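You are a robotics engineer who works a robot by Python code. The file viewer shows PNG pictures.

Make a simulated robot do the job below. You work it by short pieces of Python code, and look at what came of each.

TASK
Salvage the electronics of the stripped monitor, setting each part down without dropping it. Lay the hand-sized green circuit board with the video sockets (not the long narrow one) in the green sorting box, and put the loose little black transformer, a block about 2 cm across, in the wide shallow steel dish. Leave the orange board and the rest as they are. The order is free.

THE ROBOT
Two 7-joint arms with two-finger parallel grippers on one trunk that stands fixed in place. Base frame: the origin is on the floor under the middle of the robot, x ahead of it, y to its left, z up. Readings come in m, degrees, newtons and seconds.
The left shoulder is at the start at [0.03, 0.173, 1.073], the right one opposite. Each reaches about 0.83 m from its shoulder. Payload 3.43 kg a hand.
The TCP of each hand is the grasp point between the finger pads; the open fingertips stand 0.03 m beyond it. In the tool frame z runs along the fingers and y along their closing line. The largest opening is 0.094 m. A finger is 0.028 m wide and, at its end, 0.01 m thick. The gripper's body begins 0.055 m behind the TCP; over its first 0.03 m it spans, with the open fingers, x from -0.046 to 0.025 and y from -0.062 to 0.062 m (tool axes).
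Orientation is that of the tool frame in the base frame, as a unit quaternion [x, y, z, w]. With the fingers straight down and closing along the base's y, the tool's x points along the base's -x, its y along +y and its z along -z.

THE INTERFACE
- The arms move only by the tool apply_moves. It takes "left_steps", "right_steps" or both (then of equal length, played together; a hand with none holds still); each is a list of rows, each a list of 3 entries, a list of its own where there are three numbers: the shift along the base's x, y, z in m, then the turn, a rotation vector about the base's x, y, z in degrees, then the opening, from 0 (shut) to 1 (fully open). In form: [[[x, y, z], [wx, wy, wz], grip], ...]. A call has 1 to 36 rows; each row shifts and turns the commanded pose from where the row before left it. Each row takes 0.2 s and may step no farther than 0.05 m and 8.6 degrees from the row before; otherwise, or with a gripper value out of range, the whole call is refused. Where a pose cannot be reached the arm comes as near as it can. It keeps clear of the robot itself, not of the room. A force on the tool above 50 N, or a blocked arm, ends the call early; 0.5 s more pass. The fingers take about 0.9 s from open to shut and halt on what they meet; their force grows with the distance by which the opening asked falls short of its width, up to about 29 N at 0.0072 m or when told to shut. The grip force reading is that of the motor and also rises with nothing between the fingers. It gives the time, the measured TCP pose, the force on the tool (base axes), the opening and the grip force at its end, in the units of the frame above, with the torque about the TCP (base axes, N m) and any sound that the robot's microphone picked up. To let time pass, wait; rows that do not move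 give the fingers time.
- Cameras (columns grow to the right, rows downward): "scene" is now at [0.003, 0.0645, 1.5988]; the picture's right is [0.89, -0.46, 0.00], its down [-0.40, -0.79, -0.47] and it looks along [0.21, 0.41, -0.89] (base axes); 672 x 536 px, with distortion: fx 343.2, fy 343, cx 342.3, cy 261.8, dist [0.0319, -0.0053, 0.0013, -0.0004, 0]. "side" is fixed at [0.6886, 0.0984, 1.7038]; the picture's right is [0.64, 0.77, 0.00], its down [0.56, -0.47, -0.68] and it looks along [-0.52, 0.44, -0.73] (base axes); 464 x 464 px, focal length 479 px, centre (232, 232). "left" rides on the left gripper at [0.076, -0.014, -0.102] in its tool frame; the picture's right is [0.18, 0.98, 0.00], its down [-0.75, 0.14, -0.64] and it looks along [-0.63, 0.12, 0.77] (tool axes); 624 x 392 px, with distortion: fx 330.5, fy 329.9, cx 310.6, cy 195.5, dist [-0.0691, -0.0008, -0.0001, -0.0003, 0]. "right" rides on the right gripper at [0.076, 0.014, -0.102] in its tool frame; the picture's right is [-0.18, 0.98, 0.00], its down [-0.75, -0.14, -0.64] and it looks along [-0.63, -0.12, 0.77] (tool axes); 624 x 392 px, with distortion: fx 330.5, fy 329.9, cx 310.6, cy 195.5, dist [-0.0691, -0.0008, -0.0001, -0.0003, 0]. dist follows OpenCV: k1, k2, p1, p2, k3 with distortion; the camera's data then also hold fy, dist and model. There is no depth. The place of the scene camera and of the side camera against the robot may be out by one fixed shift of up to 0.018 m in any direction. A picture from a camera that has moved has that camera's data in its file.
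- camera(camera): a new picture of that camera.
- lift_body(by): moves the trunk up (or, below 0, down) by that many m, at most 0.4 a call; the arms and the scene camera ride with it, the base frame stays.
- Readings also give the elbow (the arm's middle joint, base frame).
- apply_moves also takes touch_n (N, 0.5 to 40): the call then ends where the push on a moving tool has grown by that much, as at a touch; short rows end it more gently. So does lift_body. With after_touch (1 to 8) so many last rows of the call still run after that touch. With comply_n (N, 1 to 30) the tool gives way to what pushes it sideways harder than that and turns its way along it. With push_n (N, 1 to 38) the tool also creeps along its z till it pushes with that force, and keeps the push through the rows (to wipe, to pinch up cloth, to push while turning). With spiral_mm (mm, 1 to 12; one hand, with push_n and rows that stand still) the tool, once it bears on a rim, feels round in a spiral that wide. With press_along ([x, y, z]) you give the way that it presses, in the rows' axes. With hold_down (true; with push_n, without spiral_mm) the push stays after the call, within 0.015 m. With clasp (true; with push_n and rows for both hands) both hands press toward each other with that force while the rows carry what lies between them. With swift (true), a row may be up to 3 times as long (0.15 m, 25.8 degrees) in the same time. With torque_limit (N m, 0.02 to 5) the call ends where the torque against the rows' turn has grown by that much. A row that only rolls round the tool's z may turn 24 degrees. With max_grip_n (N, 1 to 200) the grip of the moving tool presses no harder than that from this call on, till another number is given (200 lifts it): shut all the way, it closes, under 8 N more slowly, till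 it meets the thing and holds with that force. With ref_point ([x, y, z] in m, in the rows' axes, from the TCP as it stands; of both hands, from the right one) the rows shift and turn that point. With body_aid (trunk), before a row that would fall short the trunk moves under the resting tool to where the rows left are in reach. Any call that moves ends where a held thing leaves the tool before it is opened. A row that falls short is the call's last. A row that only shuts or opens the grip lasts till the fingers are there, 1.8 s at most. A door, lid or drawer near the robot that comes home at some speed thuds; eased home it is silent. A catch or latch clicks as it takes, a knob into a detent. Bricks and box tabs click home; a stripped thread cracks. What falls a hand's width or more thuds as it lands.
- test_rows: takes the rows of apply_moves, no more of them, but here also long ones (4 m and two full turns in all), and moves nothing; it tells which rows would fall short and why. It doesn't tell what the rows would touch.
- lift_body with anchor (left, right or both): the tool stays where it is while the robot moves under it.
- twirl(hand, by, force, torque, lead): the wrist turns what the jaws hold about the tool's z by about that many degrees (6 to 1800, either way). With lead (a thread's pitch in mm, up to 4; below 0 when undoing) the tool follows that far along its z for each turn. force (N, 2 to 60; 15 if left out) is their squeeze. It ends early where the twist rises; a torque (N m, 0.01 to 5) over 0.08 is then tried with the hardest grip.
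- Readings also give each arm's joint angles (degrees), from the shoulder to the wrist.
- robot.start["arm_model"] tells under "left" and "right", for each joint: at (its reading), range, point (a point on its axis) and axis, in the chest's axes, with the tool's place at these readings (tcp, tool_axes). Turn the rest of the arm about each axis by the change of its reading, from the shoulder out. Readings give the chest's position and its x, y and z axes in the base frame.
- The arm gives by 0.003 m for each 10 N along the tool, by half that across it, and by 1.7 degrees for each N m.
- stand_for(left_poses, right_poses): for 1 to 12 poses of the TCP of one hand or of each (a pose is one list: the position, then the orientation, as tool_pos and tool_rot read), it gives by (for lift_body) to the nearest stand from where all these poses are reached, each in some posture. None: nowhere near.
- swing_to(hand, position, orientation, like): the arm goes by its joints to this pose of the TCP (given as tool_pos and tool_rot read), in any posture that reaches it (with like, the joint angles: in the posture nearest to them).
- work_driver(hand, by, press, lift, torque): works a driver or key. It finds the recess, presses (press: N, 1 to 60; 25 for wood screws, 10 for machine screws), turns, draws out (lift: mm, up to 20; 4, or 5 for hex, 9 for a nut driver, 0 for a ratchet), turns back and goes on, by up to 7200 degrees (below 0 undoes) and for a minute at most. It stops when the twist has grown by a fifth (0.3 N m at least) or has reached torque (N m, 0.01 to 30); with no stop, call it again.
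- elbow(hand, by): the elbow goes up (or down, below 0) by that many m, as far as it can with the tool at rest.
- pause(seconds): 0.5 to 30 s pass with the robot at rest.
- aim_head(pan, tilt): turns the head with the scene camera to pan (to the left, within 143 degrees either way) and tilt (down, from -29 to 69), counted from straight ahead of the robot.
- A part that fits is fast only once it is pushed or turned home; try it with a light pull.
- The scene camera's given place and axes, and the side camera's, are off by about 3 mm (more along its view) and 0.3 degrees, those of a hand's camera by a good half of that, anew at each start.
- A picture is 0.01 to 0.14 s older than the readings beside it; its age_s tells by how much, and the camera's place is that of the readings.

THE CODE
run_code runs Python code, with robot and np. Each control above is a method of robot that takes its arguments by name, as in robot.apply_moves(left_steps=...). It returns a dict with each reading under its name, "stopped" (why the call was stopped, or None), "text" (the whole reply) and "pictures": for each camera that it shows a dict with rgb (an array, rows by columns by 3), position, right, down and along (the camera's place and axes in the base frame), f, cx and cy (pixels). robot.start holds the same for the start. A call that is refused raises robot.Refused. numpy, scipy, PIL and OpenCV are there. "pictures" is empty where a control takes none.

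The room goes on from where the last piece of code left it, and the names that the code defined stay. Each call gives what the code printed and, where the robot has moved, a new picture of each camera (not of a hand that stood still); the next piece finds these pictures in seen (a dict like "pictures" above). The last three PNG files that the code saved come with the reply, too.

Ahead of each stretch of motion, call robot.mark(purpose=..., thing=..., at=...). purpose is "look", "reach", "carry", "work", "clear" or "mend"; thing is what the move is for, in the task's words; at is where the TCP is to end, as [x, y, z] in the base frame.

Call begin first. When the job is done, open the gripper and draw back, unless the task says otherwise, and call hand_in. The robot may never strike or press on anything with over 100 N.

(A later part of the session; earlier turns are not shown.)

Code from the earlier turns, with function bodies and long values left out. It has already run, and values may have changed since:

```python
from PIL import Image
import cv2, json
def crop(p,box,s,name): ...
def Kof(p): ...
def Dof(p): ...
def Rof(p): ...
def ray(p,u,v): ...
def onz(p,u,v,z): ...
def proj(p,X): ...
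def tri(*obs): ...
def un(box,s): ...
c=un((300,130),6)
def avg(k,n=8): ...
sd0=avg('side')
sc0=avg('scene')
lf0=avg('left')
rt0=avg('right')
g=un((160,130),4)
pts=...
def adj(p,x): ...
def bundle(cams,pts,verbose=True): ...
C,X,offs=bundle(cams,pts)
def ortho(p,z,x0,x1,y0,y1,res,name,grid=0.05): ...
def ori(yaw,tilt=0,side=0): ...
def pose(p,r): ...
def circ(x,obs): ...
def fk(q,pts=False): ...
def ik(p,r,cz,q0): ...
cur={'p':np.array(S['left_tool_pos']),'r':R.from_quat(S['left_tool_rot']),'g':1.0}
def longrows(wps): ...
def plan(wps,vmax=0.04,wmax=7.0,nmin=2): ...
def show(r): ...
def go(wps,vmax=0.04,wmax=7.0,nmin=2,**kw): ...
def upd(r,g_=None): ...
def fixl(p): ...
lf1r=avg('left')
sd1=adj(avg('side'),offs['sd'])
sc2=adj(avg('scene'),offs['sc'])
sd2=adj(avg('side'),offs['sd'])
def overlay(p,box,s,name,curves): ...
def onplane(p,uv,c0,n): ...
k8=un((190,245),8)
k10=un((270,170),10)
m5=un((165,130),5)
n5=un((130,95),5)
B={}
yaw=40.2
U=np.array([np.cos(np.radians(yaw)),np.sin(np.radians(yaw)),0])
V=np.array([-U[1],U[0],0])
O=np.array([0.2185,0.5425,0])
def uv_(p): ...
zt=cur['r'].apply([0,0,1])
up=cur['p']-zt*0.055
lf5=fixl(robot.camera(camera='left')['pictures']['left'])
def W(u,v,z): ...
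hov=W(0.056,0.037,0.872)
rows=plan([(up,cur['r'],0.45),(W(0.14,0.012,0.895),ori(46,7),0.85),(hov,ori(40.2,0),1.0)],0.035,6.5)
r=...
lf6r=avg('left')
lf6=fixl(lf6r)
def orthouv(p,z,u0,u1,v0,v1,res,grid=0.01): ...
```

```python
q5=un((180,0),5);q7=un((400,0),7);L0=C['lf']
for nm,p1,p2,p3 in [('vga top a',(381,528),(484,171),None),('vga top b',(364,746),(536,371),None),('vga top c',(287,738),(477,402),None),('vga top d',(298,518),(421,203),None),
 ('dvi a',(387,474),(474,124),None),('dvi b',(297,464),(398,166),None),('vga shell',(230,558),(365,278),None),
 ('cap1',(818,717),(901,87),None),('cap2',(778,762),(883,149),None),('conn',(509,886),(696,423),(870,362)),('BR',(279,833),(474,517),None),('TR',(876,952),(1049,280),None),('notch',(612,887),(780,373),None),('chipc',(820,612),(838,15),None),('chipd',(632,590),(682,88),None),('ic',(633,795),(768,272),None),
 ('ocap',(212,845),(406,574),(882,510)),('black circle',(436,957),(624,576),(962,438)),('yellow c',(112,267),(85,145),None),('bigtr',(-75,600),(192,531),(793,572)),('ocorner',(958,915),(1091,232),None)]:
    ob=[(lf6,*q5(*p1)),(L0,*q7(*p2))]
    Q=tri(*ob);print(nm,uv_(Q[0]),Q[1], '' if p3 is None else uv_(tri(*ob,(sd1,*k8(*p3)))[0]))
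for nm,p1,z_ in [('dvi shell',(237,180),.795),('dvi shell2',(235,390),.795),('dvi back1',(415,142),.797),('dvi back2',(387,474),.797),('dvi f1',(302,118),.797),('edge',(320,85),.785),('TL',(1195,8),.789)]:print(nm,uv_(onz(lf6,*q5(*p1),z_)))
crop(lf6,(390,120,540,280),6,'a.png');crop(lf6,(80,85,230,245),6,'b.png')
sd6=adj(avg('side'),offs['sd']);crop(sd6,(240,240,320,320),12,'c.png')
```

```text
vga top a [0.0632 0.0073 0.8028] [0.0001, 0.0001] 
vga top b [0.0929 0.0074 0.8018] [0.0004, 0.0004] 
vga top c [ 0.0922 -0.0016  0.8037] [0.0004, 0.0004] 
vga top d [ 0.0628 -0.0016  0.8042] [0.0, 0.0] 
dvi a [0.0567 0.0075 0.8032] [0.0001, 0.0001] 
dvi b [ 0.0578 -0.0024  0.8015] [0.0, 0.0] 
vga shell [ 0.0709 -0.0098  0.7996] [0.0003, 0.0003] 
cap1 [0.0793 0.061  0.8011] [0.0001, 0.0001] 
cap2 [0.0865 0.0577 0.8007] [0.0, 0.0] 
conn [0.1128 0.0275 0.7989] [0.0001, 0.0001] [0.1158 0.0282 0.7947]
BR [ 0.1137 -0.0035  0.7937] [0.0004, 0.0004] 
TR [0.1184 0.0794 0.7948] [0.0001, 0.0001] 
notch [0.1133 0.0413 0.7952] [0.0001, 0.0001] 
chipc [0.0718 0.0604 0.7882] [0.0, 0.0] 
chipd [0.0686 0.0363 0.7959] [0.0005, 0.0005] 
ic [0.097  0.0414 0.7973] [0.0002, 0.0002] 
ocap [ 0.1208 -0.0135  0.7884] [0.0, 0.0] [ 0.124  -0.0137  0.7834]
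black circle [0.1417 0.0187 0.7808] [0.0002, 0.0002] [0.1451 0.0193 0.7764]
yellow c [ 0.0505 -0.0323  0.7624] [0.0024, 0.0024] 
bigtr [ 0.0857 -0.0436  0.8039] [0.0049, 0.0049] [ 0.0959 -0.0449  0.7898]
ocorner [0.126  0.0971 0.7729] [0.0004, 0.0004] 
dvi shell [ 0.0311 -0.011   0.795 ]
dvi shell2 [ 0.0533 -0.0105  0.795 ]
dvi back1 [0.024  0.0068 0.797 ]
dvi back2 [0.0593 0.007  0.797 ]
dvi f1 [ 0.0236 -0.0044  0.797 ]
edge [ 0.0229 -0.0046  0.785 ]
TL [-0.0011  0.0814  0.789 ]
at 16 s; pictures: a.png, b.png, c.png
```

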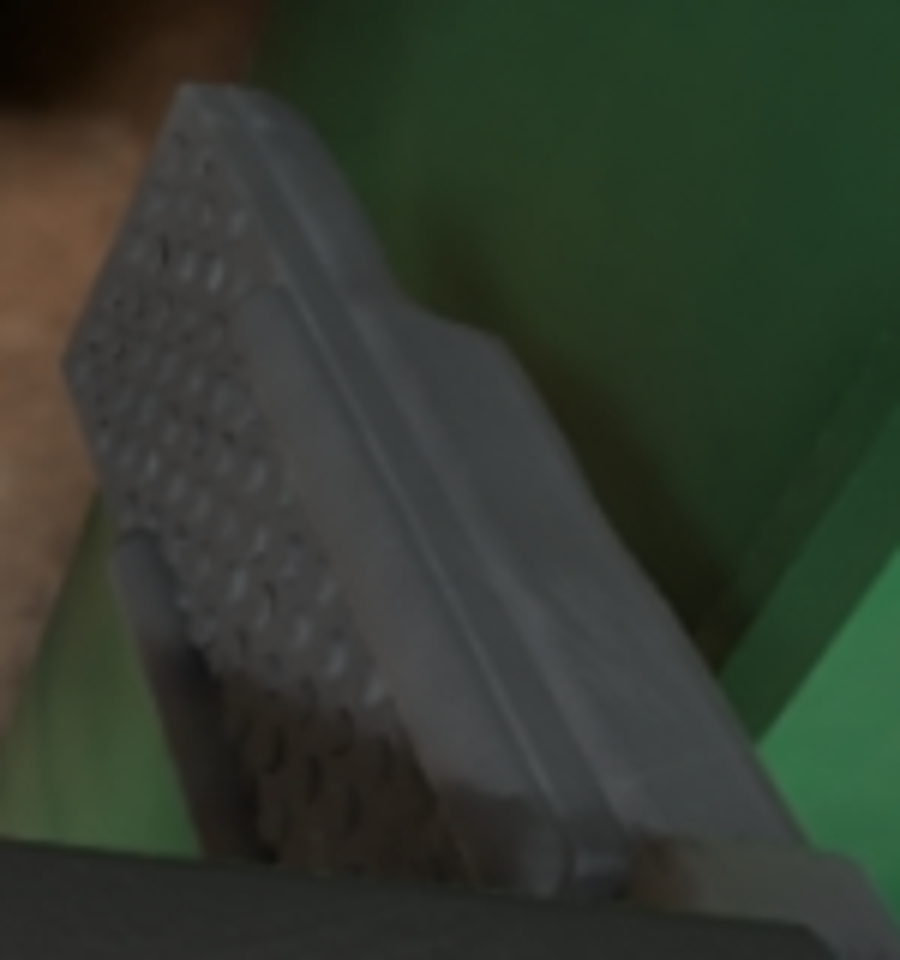

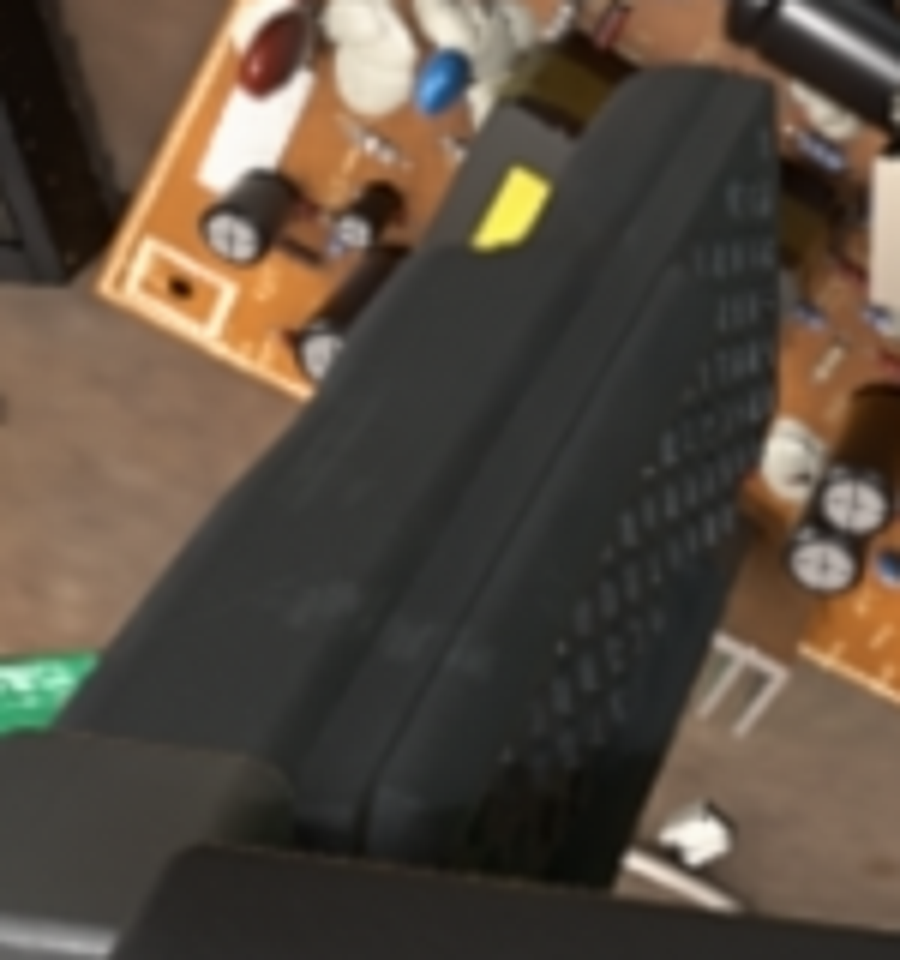

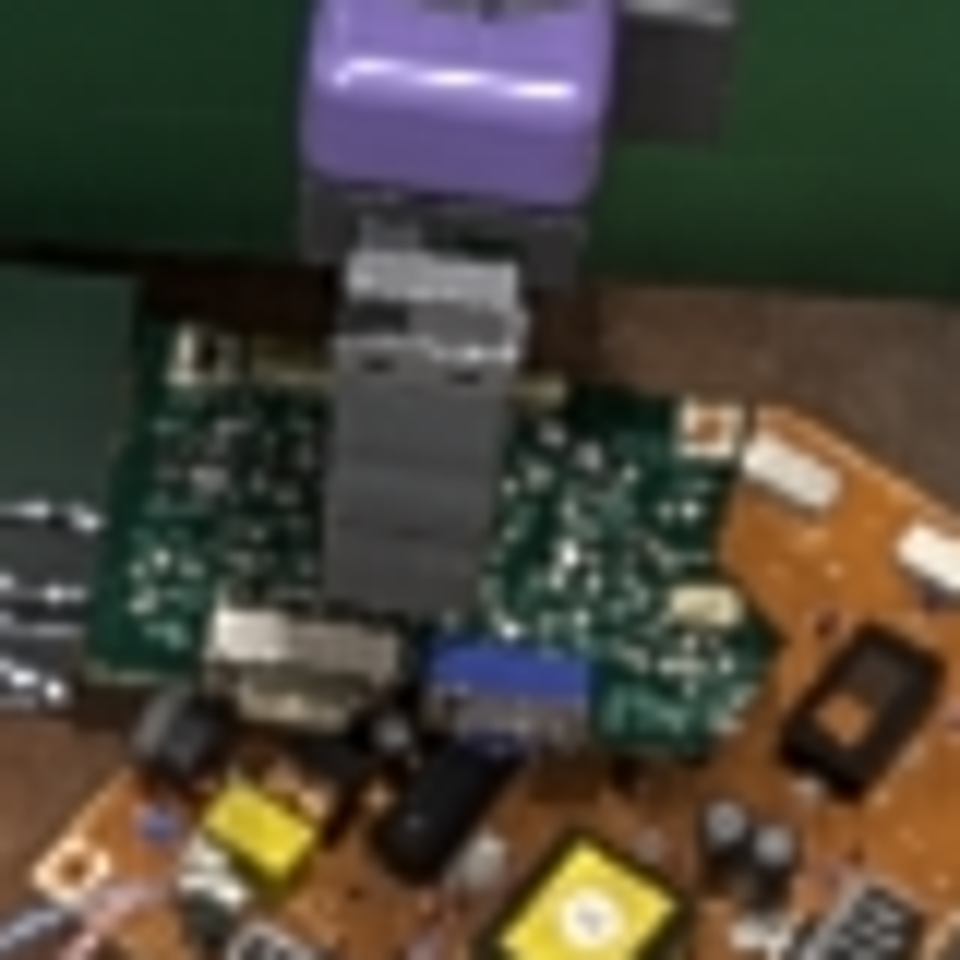

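```python
b6=un((80,85),6)
cams2={'sd':sd0,'sc':sc0,'lf':lf0,'rt':rt0,'l6':lf6r,'l1':lf1r}
pts2={k:dict(v) for k,v in pts.items()}
pts2['hole1']['l6']=b6(181,287)
pts2['spot4']['l6']=None;pts2['spot4'].pop('l6')
pts2['vga']['l6']=q5(332,637);pts2['vga']['lf']=q7(480,288);pts2['vga']['sd']=k8(740,405)
pts2['conn']['l6']=q5(509,886);pts2['conn']['lf']=q7(696,423)
pts2['conn2']['l6']=q5(843,897);pts2['conn2']['lf']=q7(995,246);pts2['conn2']['sd']=k8(872,245)
pts2['ocap']={'l6':q5(212,845),'lf':q7(406,574),'sd':k8(882,510)}
pts2['ocap2']={'l6':q5(185,894),'lf':q7(394,639),'sd':k8(915,525)}
pts2['bc']={'l6':q5(436,957),'lf':q7(624,576),'sd':k8(962,438)}
pts2['label']={'l6':q5(745,511),'sd':k8(683,285),'sc':k10(582,367)}
pts2['dvi']={'l6':q5(350,305),'sd':k8(603,385)}
pts2['ycap']={'l6':q5(110,173),'sd':k8(573,510),'sc':c(297,558)}
pts2['cap1']={'l6':q5(818,717),'lf':q7(901,87)}
pts2['BR']={'l6':q5(279,833),'lf':q7(474,517),'sd':k8(872,464)}
pts2['notch']={'l6':q5(612,887),'lf':q7(780,373),'sd':k8(880,330)}
pts2['ocorner']={'l6':q5(958,915),'lf':q7(1091,232)}
pts2['holeL']={'l6':q5(1083,130),'sd':k8(535,197),'sc':k10(430,465)}
pts2['sdtip']['l6']=(70,163)
pts2['hole2']['l6']=(295.5,228.5)
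pts2['speck']['l6']=(358,250.5)
pts2['hole3']={'l1':(310.5,230),'sd':k8(449,540)}
pts2['w1']={'l1':(276.5,202),'sd':k8(369,650),'sc':c(344,692)}
pts2['w2']={'l1':(295,205.5),'sd':k8(367,603),'sc':c(311,690)}
pts2['blk']={'l1':un((280,45),10)(398,445),'sd':un((176,308),30)(385,385)}
C2,X2,offs2=bundle(cams2,pts2)
for k in ['vga','dvi','label','BR','notch','holeL','conn2','ycap','ocap','hole1','hole2','hole3','speck','blk']:print(k,uv_(X2[k]))
a6=un((390,120),6)
rl=cur['r'];
for nm,uv,sy in [('R near',a6(182,84),1),('R far',a6(62,372),1),('L near',b6(772,82),-1),('L far',b6(778,410),-1)]:
    Q=onplane(lf6r,uv,cur['p']+rl.apply([0,0,.03]),rl.apply([0,0,1]));Q2=onplane(C2['l6'],uv,cur['p']+rl.apply([0,0,.03]),rl.apply([0,0,1]));print(nm,rl.inv().apply(Q-cur['p']),rl.inv().apply(Q2-cur['p']))
```

```text
sd [ 0.0012  0.0039 -0.0048] [-0.0012 -0.1612  0.2444]
sc [-0.0052  0.0006 -0.0096] [-0.0651  0.045   0.1749]
lf [ 0.0001 -0.0006  0.0005] [ 0.112  -0.0206 -0.1224]
rt [0.0004 0.0003 0.0001] [-0.0337 -0.0003  0.0486]
l6 [-0.0008  0.0009  0.0001] [-0.0201  0.0619 -0.1259]
l1 [ 0.0003 -0.0007 -0.0003] [-0.0242 -0.0033 -0.0135]
hole1 [0.3745 0.5441 0.764 ] [0.4, 0.1, 0.3, 0.0]
hole2 [0.3347 0.7046 0.7645] [0.3, 0.3, 0.7, 0.3]
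bigtr [0.3203 0.576  0.7861] [0.1, 0.0, 0.2]
vga [0.2767 0.5963 0.7996] [0.2, 0.2, 0.1]
conn [0.2879 0.6387 0.795 ] [0.0, 0.0, 0.0]
conn2 [0.2559 0.6717 0.7909] [0.1, 0.1, 0.1]
speck [0.3107 0.7701 0.7601] [0.1, 0.4, 0.3]
tri [0.3227 0.7804 0.7597] [0.1, 0.0]
panel [0.1843 0.3334 0.7691] [0.1, 0.2]
ring [0.6338 0.4303 0.7604] [0.2, 0.1, 0.0]
red [0.6242 0.3735 0.7577] [0.1, 0.0, 0.3]
spot1 [0.5097 0.1386 0.7714] [0.3, 0.2, 0.3]
spot2 [0.4998 0.1959 0.7705] [0.1, 0.1, 0.2]
spot3 [0.3807 0.4115 0.7728] [0.0, 0.1]
spot4 [0.3766 0.5059 0.7728] [0.1, 0.2, 0.1]
spot5 [0.523  0.2213 0.7714] [0.1, 0.2]
chip [0.5719 0.4808 0.7587] [0.1, 0.1, 0.2]
wconn [0.5815 0.6197 0.7624] [0.1, 0.3, 0.1]
wconn2 [0.7402 0.4424 0.7608] [0.0, 0.1]
pcorner [0.4971 0.0401 0.7682] [0.2, 0.4]
sdtip [0.4144 0.5371 0.7734] [0.3, 0.3, 0.3]
ocap [0.321  0.6121 0.7845] [0.1, 0.1, 0.4]
ocap2 [0.331  0.6154 0.7839] [0.2, 0.2, 0.2]
bc [0.3158 0.6506 0.7771] [0.0, 0.1, 0.0]
label [0.2316 0.6176 0.792 ] [0.0, 0.1, 0.2]
dvi [0.2469 0.5706 0.8006] [0.0, 0.2]
ycap [0.2635 0.5458 0.7804] [0.0, 0.0, 0.2]
cap1 [0.2401 0.6433 0.7962] [0.0, 0.0]
BR [0.3092 0.6154 0.7893] [0.4, 0.5, 1.0]
notch [0.2794 0.65   0.7909] [0.1, 0.1, 0.6]
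ocorner [0.2525 0.7018 0.7678] [0.2, 0.2]
holeL [0.1794 0.6066 0.7916] [0.1, 0.3, 0.3]
hole3 [0.2416 0.5186 0.7652] [0.0, 0.1]
w1 [0.2537 0.479  0.7636] [0.1, 0.2, 0.4]
w2 [0.2416 0.488  0.764 ] [0.1, 0.2, 0.2]
blk [0.1828 0.3998 0.7791] [0.0, 0.0]
vga [0.0792 0.0036 0.7996]
dvi [0.0398 0.0031 0.8006]
label [0.0585 0.049  0.792 ]
BR [ 0.1163 -0.0029  0.7893]
notch [0.1159 0.0428 0.7909]
holeL [0.0115 0.0742 0.7916]
conn2 [0.112  0.0745 0.7909]
ycap [ 0.0365 -0.0266  0.7804]
ocap [ 0.1232 -0.013   0.7845]
hole1 [ 0.1202 -0.0995  0.764 ]
hole2 [0.1934 0.0488 0.7645]
hole3 [ 0.0022 -0.0332  0.7652]
speck [0.2173 0.1143 0.7601]
blk [-0.1194 -0.0859  0.7791]
R near [0.013  0.0468 0.03  ] [0.0131 0.0479 0.03  ]
R far [-0.0148  0.0475  0.03  ] [-0.0147  0.0485  0.03  ]
L near [ 0.0125 -0.0473  0.03  ] [ 0.0128 -0.0462  0.03  ]
L far [-0.0151 -0.0469  0.03  ] [-0.0148 -0.0459  0.03  ]
at 16 s; pictures: none, as the robot has not moved
```

```python
gp=W(0.046,-0.0015,0.8205);rg=ori(40.4,0)
robot.mark(purpose='reach',thing='green circuit board with the video sockets',at=[float(v) for v in gp])
r=go([(W(0.048,0.003,0.853),rg,0.38),(gp+[0,0,0.015],rg,0.36)],vmax=0.02)
r=go([(gp,rg,0.36)],vmax=0.005,touch_n=2.5)
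lf7=avg('left');crop(lf7,(200,20,440,230),5,'a.png')
```

```text
4 rows: every row is in reach
stopped None
clock: 17.0
left_tool_pos: [0.2532, 0.5705, 0.8353]
left_tool_rot: [-0.344, 0.939, 0.001, -0.001]
left_ft_force: [0.2, -0.4, -0.5]
left_wrist_torque: [0.02, 0.03, -0.03]
left_width: 0.0671
left_gripper_force: 0.1
left_joint angles: [65.8, 29.7, 7.9, 99.0, -24.2, 36.4, -1.5]
left_elbow: [0.1119, 0.4245, 1.2606]
left joints allow a turn about the tool's z of: [200.0, -240.0]
trunk travel left (down, up): [-0.19, 0.22]
chest position: [0.0001, 0.0007, 1.0728]
4 rows: every row is in reach
stopped None
clock: 18.5
left_tool_pos: [0.257, 0.5709, 0.8208]
left_tool_rot: [-0.346, 0.938, 0.0, -0.001]
left_ft_force: [-0.8, -0.3, 0.2]
left_wrist_torque: [0.02, -0.04, 0.02]
left_width: 0.0334
left_gripper_force: 0.0
left_joint angles: [65.3, 31.9, 7.2, 98.2, -24.7, 35.1, -0.8]
left_elbow: [0.1174, 0.433, 1.2522]
left joints allow a turn about the tool's z of: [200.0, -240.0]
trunk travel left (down, up): [-0.19, 0.22]
chest position: [0.0001, 0.0006, 1.0728]
at 18 s; pictures: scene, left, side, a.png
```

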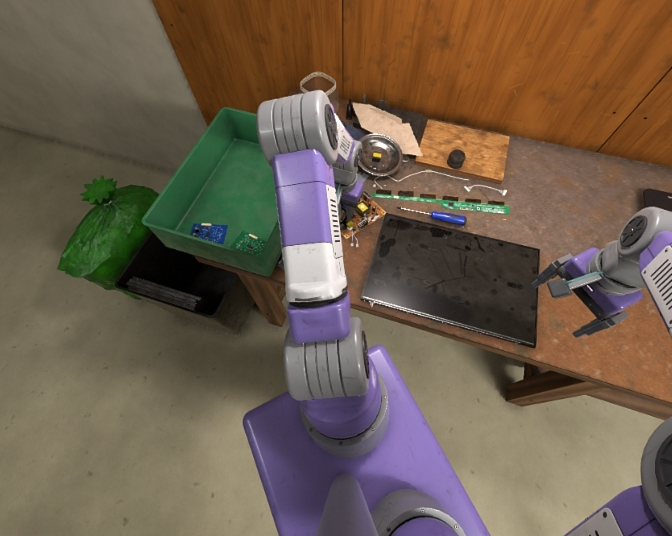

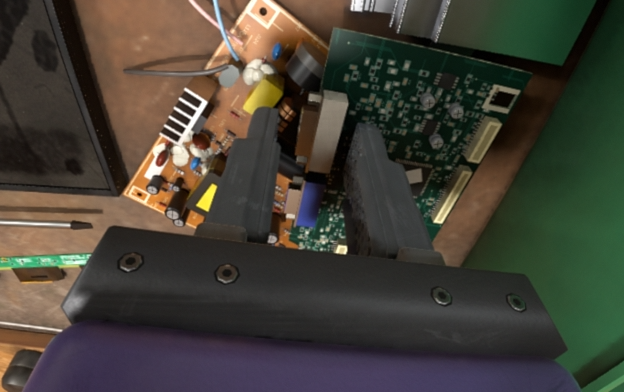

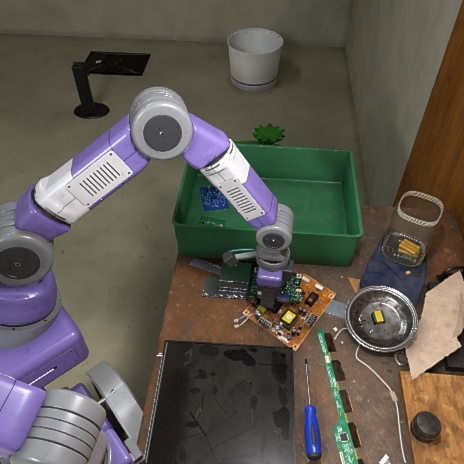

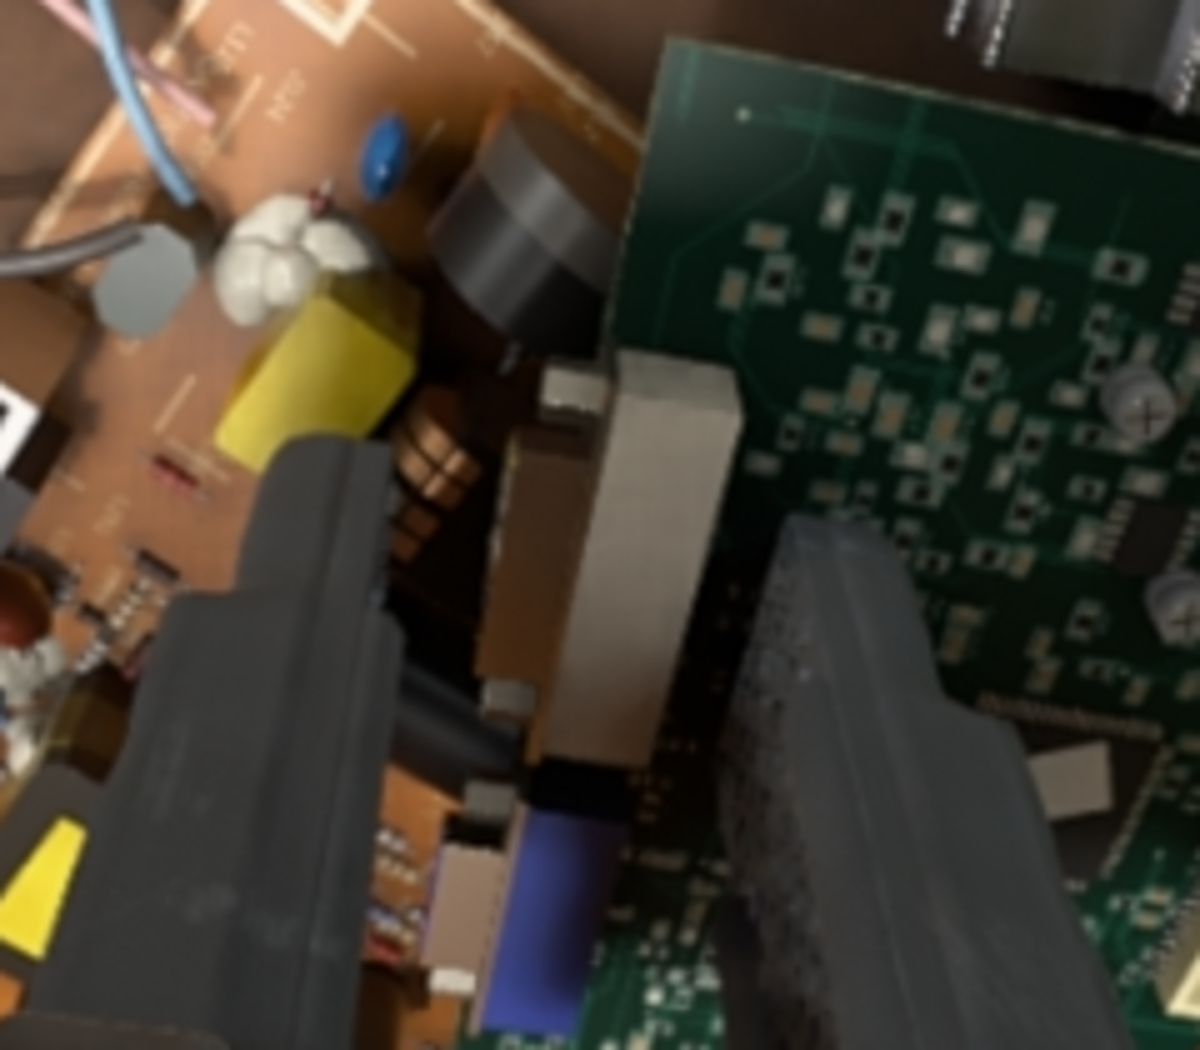

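```python
s5=un((200,20),5)
def tool(Q): return cur['r'].inv().apply(Q-cur['p'])
for nm,p1,p2 in [('dvi back near',(741,408),(415,142)),('dvi front near',(619,391),(314,123)),('dvi back far',(647,768),(387,474)),('shell near',(508,452),(237,180)),('shell far',(477,676),(235,390)),('vga',(627,822),(381,528)),('cap',(1145,408),(762,141)),('smd',(981,378),(632,121)),('ycap',(216,440),(30,212))]:
    Q=tri((lf7,*s5(*p1)),(lf6r,*q5(*p2)));print(nm,tool(Q[0]),Q[0][2].round(4),Q[1],tool(onz(lf7,*s5(*p1),0.799)))
print('BL',tool(tri((lf7,*s5(668,38)),(C2['sd'],*k8(455,407)))[0]))
```

```text
dvi back near [0.0242 0.0103 0.0233] 0.7975 [0.0005, 0.0005] [0.0253 0.0102 0.0219]
dvi front near [0.0244 0.0004 0.0224] 0.7985 [0.0003, 0.0003] [0.0249 0.0005 0.0218]
dvi back far [-0.0105  0.0104  0.0216] 0.7991 [0.0002, 0.0002] [-0.0104  0.0106  0.0218]
shell near [ 0.0173 -0.0072  0.0234] 0.7974 [0.0002, 0.0002] [ 0.0182 -0.0072  0.0218]
shell far [-0.0041 -0.0065  0.0224] 0.7983 [0.0003, 0.0003] [-0.0033 -0.0064  0.0218]
vga [-0.0175  0.0101  0.0223] 0.7984 [0.0001, 0.0001] [-0.0169  0.0101  0.0218]
cap [0.0292 0.0443 0.0274] 0.7935 [0.0003, 0.0003] [0.0315 0.0419 0.0219]
smd [0.0279 0.0311 0.0307] 0.7902 [0.0002, 0.0002] [0.0313 0.0281 0.0219]
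ycap [ 0.0059 -0.033   0.0396] 0.7812 [0.0004, 0.0004] [ 0.015  -0.0304  0.0218]
BL [ 0.0489 -0.0005  0.0312]
at 18 s; pictures: none, as the robot has not moved
```

```python
sv=[float(v) for v in V*0.0016-np.array([0,0,0.0005])]
robot.mark(purpose='reach',thing='green circuit board with the video sockets',at=[float(v) for v in cur['p']+sv])
Z=[[0,0,0],[0,0,0],0.0]
r=robot.apply_moves(left_steps=[[sv,[0,0,0],0.36],Z],max_grip_n=25);upd(r,0.0);show(r)
lf8=avg('left');crop(lf8,(200,20,440,230),5,'a.png')
gb_p=cur['p'].copy();gb_r=cur['r']
```

```text
stopped None
clock: 19.3
left_tool_pos: [0.2551, 0.5727, 0.821]
left_tool_rot: [-0.346, 0.938, 0.003, 0.0]
left_ft_force: [0.9, -0.7, 1.7]
left_wrist_torque: [0.04, -0.03, -0.02]
left_width: 0.0163
left_gripper_force: 18.5
left_joint angles: [65.3, 31.9, 7.1, 98.2, -24.8, 34.8, -0.8]
left_elbow: [0.1174, 0.433, 1.2522]
left joints allow a turn about the tool's z of: [200.0, -240.0]
trunk travel left (down, up): [-0.19, 0.22]
chest position: [0.0, 0.0004, 1.0728]
at 19 s; pictures: scene, left, side, a.png
```

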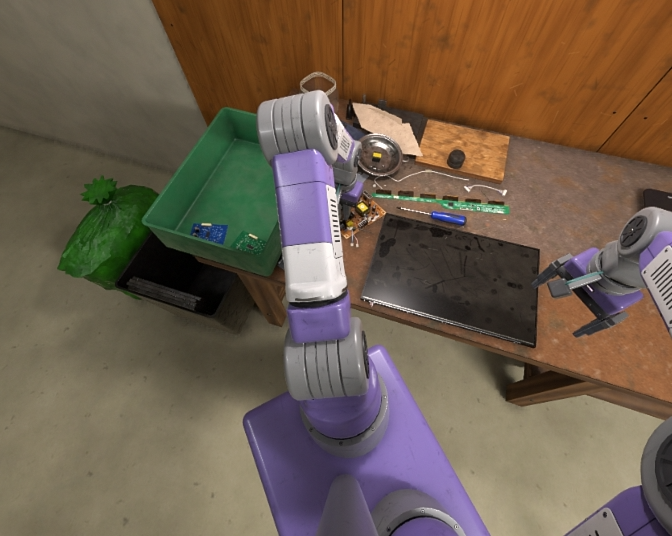

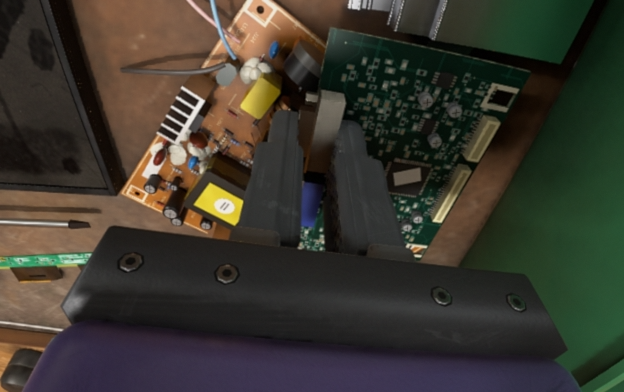

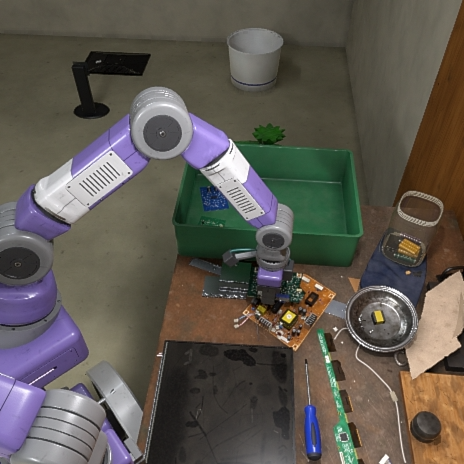

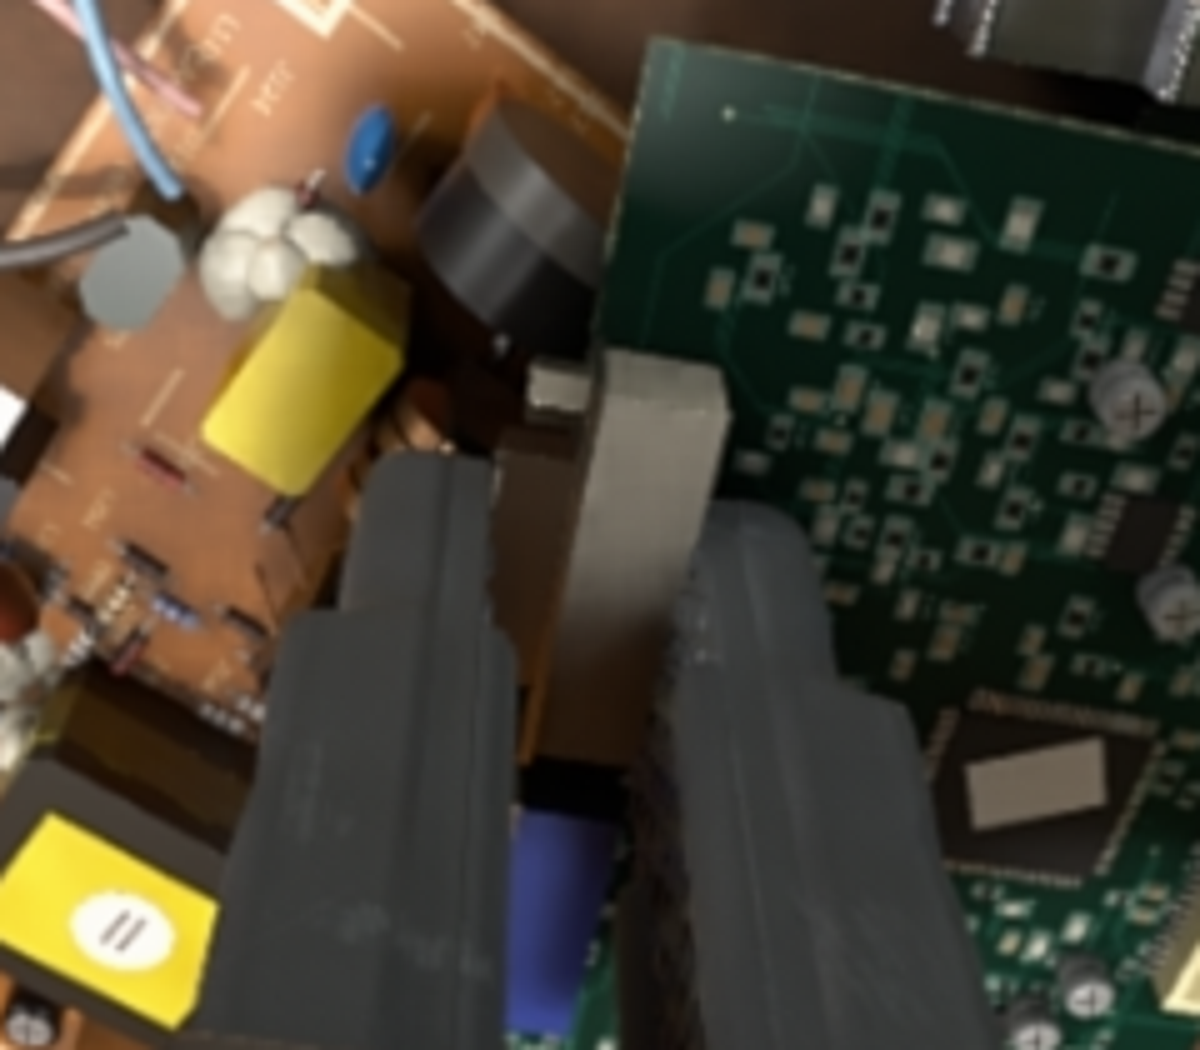

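```python
bc=np.array([0.046,0.764,0]);ba=np.array([np.cos(np.radians(45.7)),np.sin(np.radians(45.7)),0]);bb=np.array([-ba[1],ba[0],0])
tp=bc+ba*(-0.005)+bb*(-0.055)+np.array([0,0,0.80])
robot.mark(purpose='carry',thing='green circuit board with the video sockets',at=[float(v) for v in tp])
r=go([(cur['p']+[0,0,0.04],cur['r'],0.0)],vmax=0.015)
lf9=avg('left');crop(lf9,(200,0,560,260),3,'a.png')
```

```text
4 rows: every row is in reach
stopped None
clock: 20.4
left_tool_pos: [0.2539, 0.5722, 0.8586]
left_tool_rot: [-0.346, 0.938, 0.003, -0.001]
left_ft_force: [0.0, -0.5, 0.2]
left_wrist_torque: [0.02, -0.02, -0.02]
left_width: 0.0163
left_gripper_force: 22.3
left_joint angles: [65.6, 26.9, 8.3, 98.9, -22.8, 39.1, -2.5]
left_elbow: [0.1092, 0.4156, 1.275]
left joints allow a turn about the tool's z of: [190.0, -240.0]
trunk travel left (down, up): [-0.19, 0.22]
chest position: [0.0001, 0.0007, 1.0728]
at 20 s; pictures: scene, left, side, a.png
```

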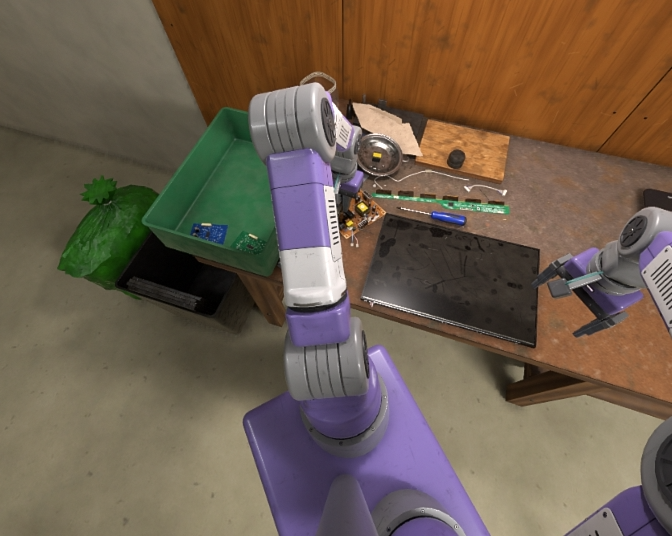

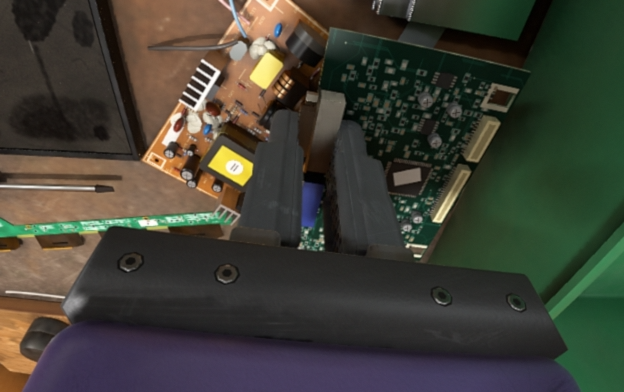

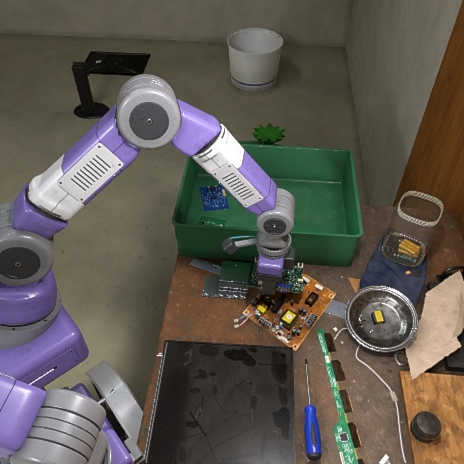

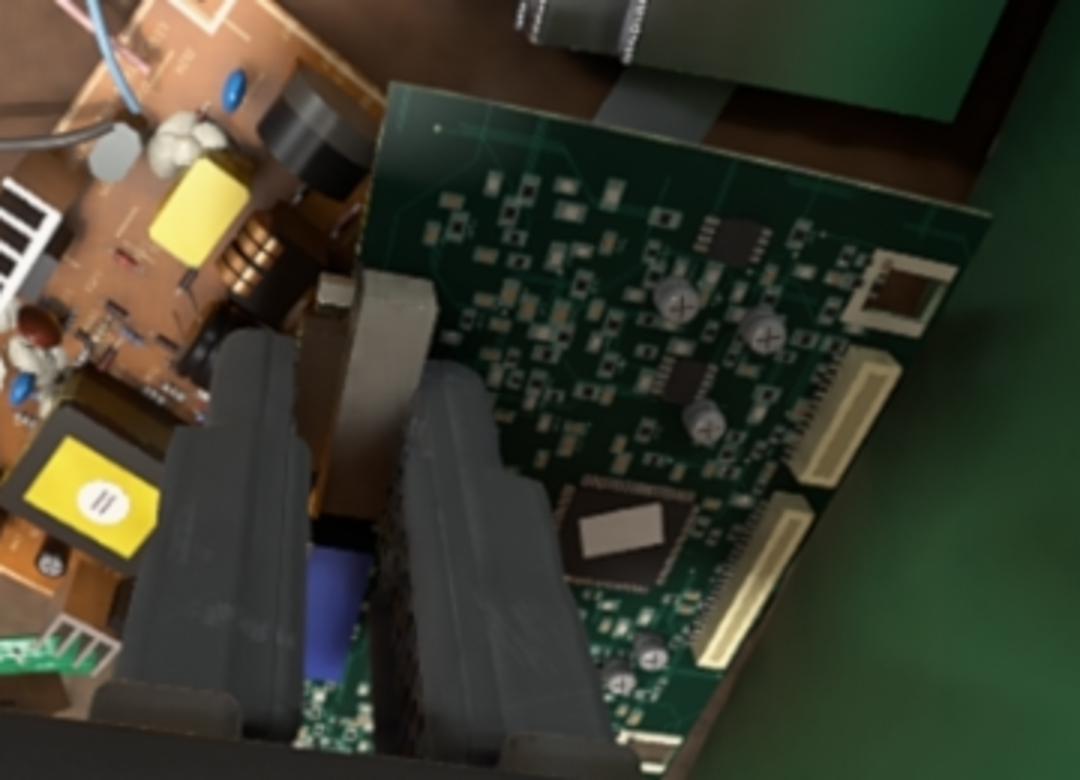

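```python
p0=cur['p'].copy();rt_=ori(45.7,0)
def at(p,z): return np.array([p[0],p[1],z])
dv=tp-p0
w=[(at(p0+dv*0.01,0.935),ori(40.6),0.0),(at(p0+dv*0.14,0.966),ori(41.5),0.0),(at(p0+dv*0.5,0.975),ori(43.5),0.0),(at(p0+dv*0.88,0.955),ori(45.3),0.0),(at(tp,0.90),rt_,0.0),(at(tp,0.818),rt_,0.0)]
robot.mark(purpose='carry',thing='green circuit board with the video sockets',at=[float(v) for v in tp])
r=go(w,vmax=0.028)
```

```text
17 rows: every row is in reach
stopped None
clock: 24.3
left_tool_pos: [0.081, 0.721, 0.8178]
left_tool_rot: [-0.387, 0.922, -0.005, 0.001]
left_ft_force: [-0.4, -1.1, -0.7]
left_wrist_torque: [0.01, -0.02, -0.01]
left_width: 0.0163
left_gripper_force: 22.1
left_joint angles: [88.0, 42.7, 6.3, 68.1, -7.8, 49.9, -34.8]
left_elbow: [0.0414, 0.4762, 1.1896]
left joints allow a turn about the tool's z of: [160.0, -240.0]
trunk travel left (down, up): [-0.19, 0.22]
chest position: [0.0001, 0.0008, 1.0726]
at 24 s; pictures: scene, left, side
```

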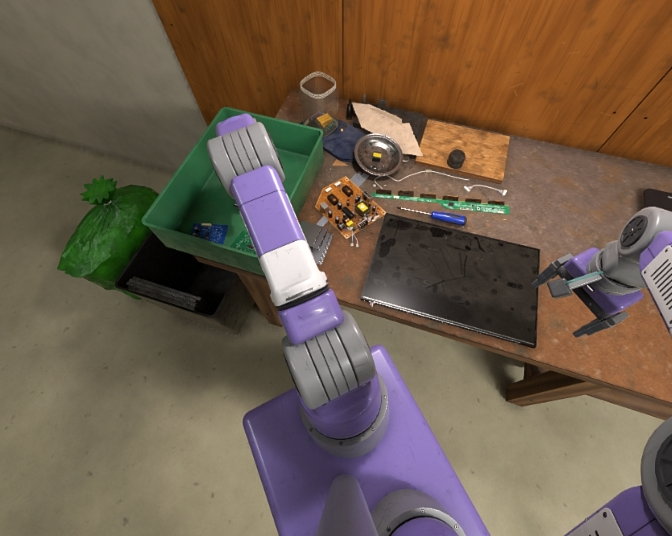

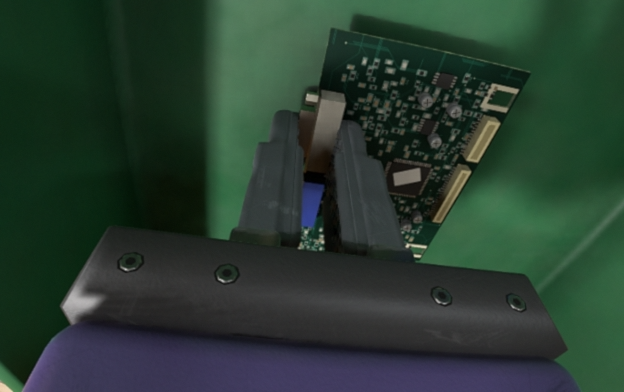

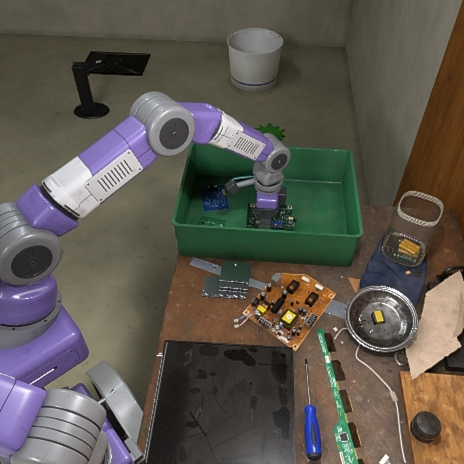

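```python
r=go([(at(tp,0.788),rt_,0.0)],vmax=0.0035,touch_n=3.0)
lf10=avg('left');crop(lf10,(200,0,560,260),3,'a.png')
```

```text
10 rows: every row is in reach
stopped stopped in row 9 (left hand): the force on the tool changed by as much as was asked; the commanded pose now lies on the row's line, as far along as the tool got
clock: 26.6
left_tool_pos: [0.083, 0.722, 0.7968]
left_tool_rot: [-0.389, 0.921, 0.0, 0.001]
left_ft_force: [0.6, 0.0, -0.2]
left_wrist_torque: [-0.04, 0.0, -0.04]
left_width: 0.0163
left_gripper_force: 21.4
left_joint angles: [87.4, 45.4, 5.6, 67.2, -8.0, 47.8, -33.9]
left_elbow: [0.0439, 0.4811, 1.1749]
left joints allow a turn about the tool's z of: [160.0, -240.0]
trunk travel left (down, up): [-0.19, 0.22]
chest position: [0.0001, 0.0006, 1.0726]
stopped in row 9 (left hand): the force on the tool changed by as much as was asked; the commanded pose now lies on the row's line, as far along as the tool got
at 27 s; pictures: scene, left, side, a.png
```

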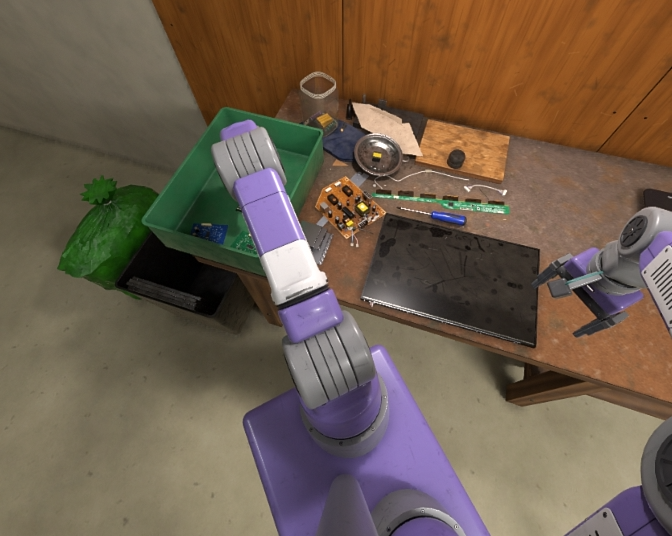

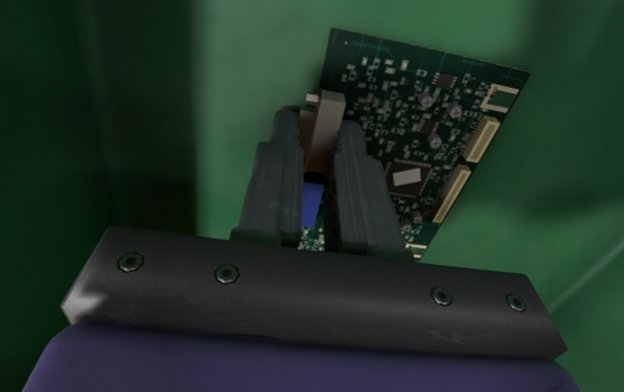

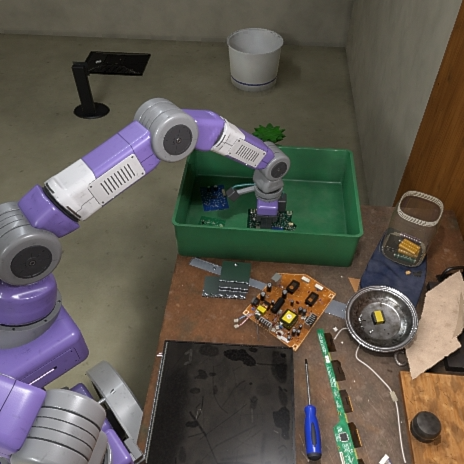

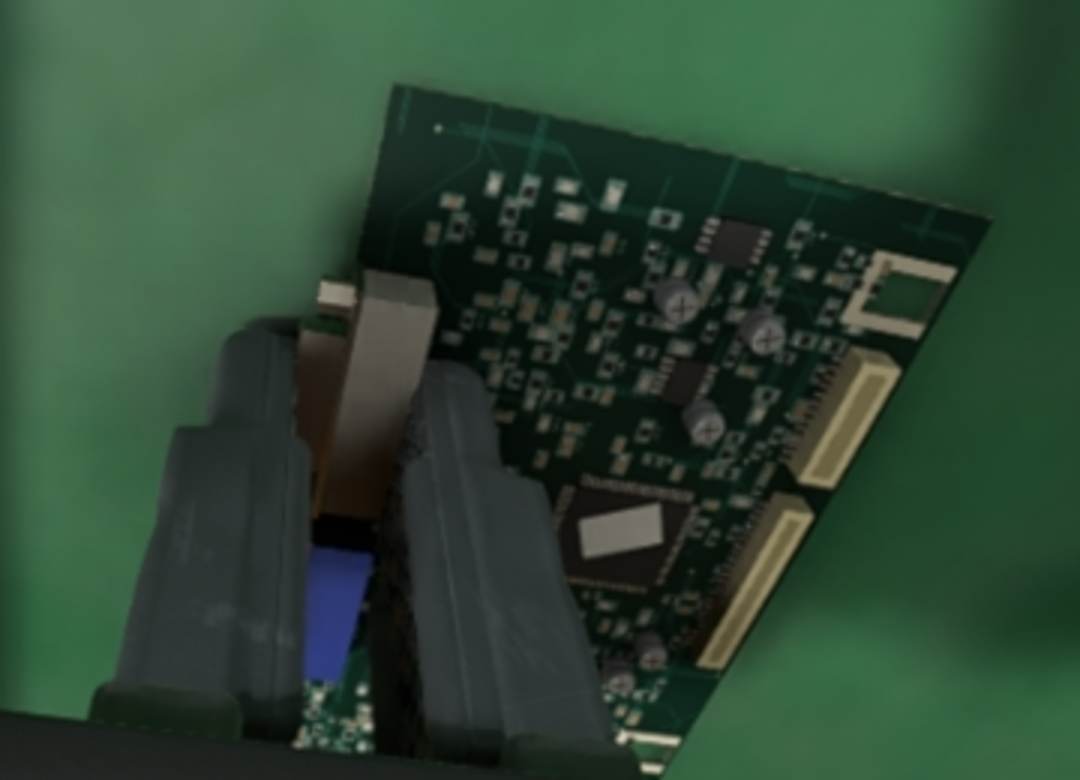

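```python
endp=np.array([0.085,0.66,1.02])
robot.mark(purpose='clear',thing='green circuit board with the video sockets',at=[float(v) for v in endp])
r=robot.apply_moves(left_steps=[[[0,0,0],[0,0,0],0.34]]);upd(r,0.34);show(r)
if r['left_width']>0.027:
    r=go([(at(cur['p'],0.84),rt_,0.36),(at(cur['p'],0.93),rt_,1.0),(endp,rt_,1.0)],vmax=0.035)
sdE=avg('side');scE=avg('scene')
crop(sdE,(160,130,464,400),4,'a.png')
dif=np.abs(sdE['rgb'].astype(int)-sd1['rgb'].astype(int)).clip(0,85)*3
crop({'rgb':dif},(140,130,464,464),3,'b.png')
```

```text
stopped None
clock: 27.4
left_tool_pos: [0.083, 0.722, 0.7967]
left_tool_rot: [-0.389, 0.921, 0.0, 0.001]
left_ft_force: [-0.1, -0.4, -0.7]
left_mean force: [0.04, 0.19, 0.21]
left_wrist_torque: [0.02, 0.0, 0.01]
left_width: 0.0321
left_gripper_force: 0.0
left_joint angles: [87.4, 45.4, 5.6, 67.2, -8.0, 47.8, -33.9]
left_elbow: [0.0439, 0.4811, 1.1749]
left joints allow a turn about the tool's z of: [160.0, -240.0]
trunk travel left (down, up): [-0.19, 0.22]
chest position: [0.0001, 0.0007, 1.0726]
8 rows: every row is in reach
stopped None
clock: 29.3
left_tool_pos: [0.0842, 0.6605, 1.0193]
left_tool_rot: [-0.39, 0.921, 0.001, -0.002]
left_ft_force: [0.7, -0.1, -0.1]
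left_wrist_torque: [-0.01, -0.01, -0.02]
left_width: 0.0938
left_gripper_force: 0.1
left_joint angles: [86.6, 13.5, 5.4, 82.6, -4.9, 64.3, -34.3]
left_elbow: [0.0381, 0.3808, 1.324]
left joints allow a turn about the tool's z of: [140.0, -210.0]
trunk travel left (down, up): [-0.19, 0.22]
chest position: [0.0001, 0.0006, 1.0726]
at 29 s; pictures: scene, left, side, a.png, b.png
```

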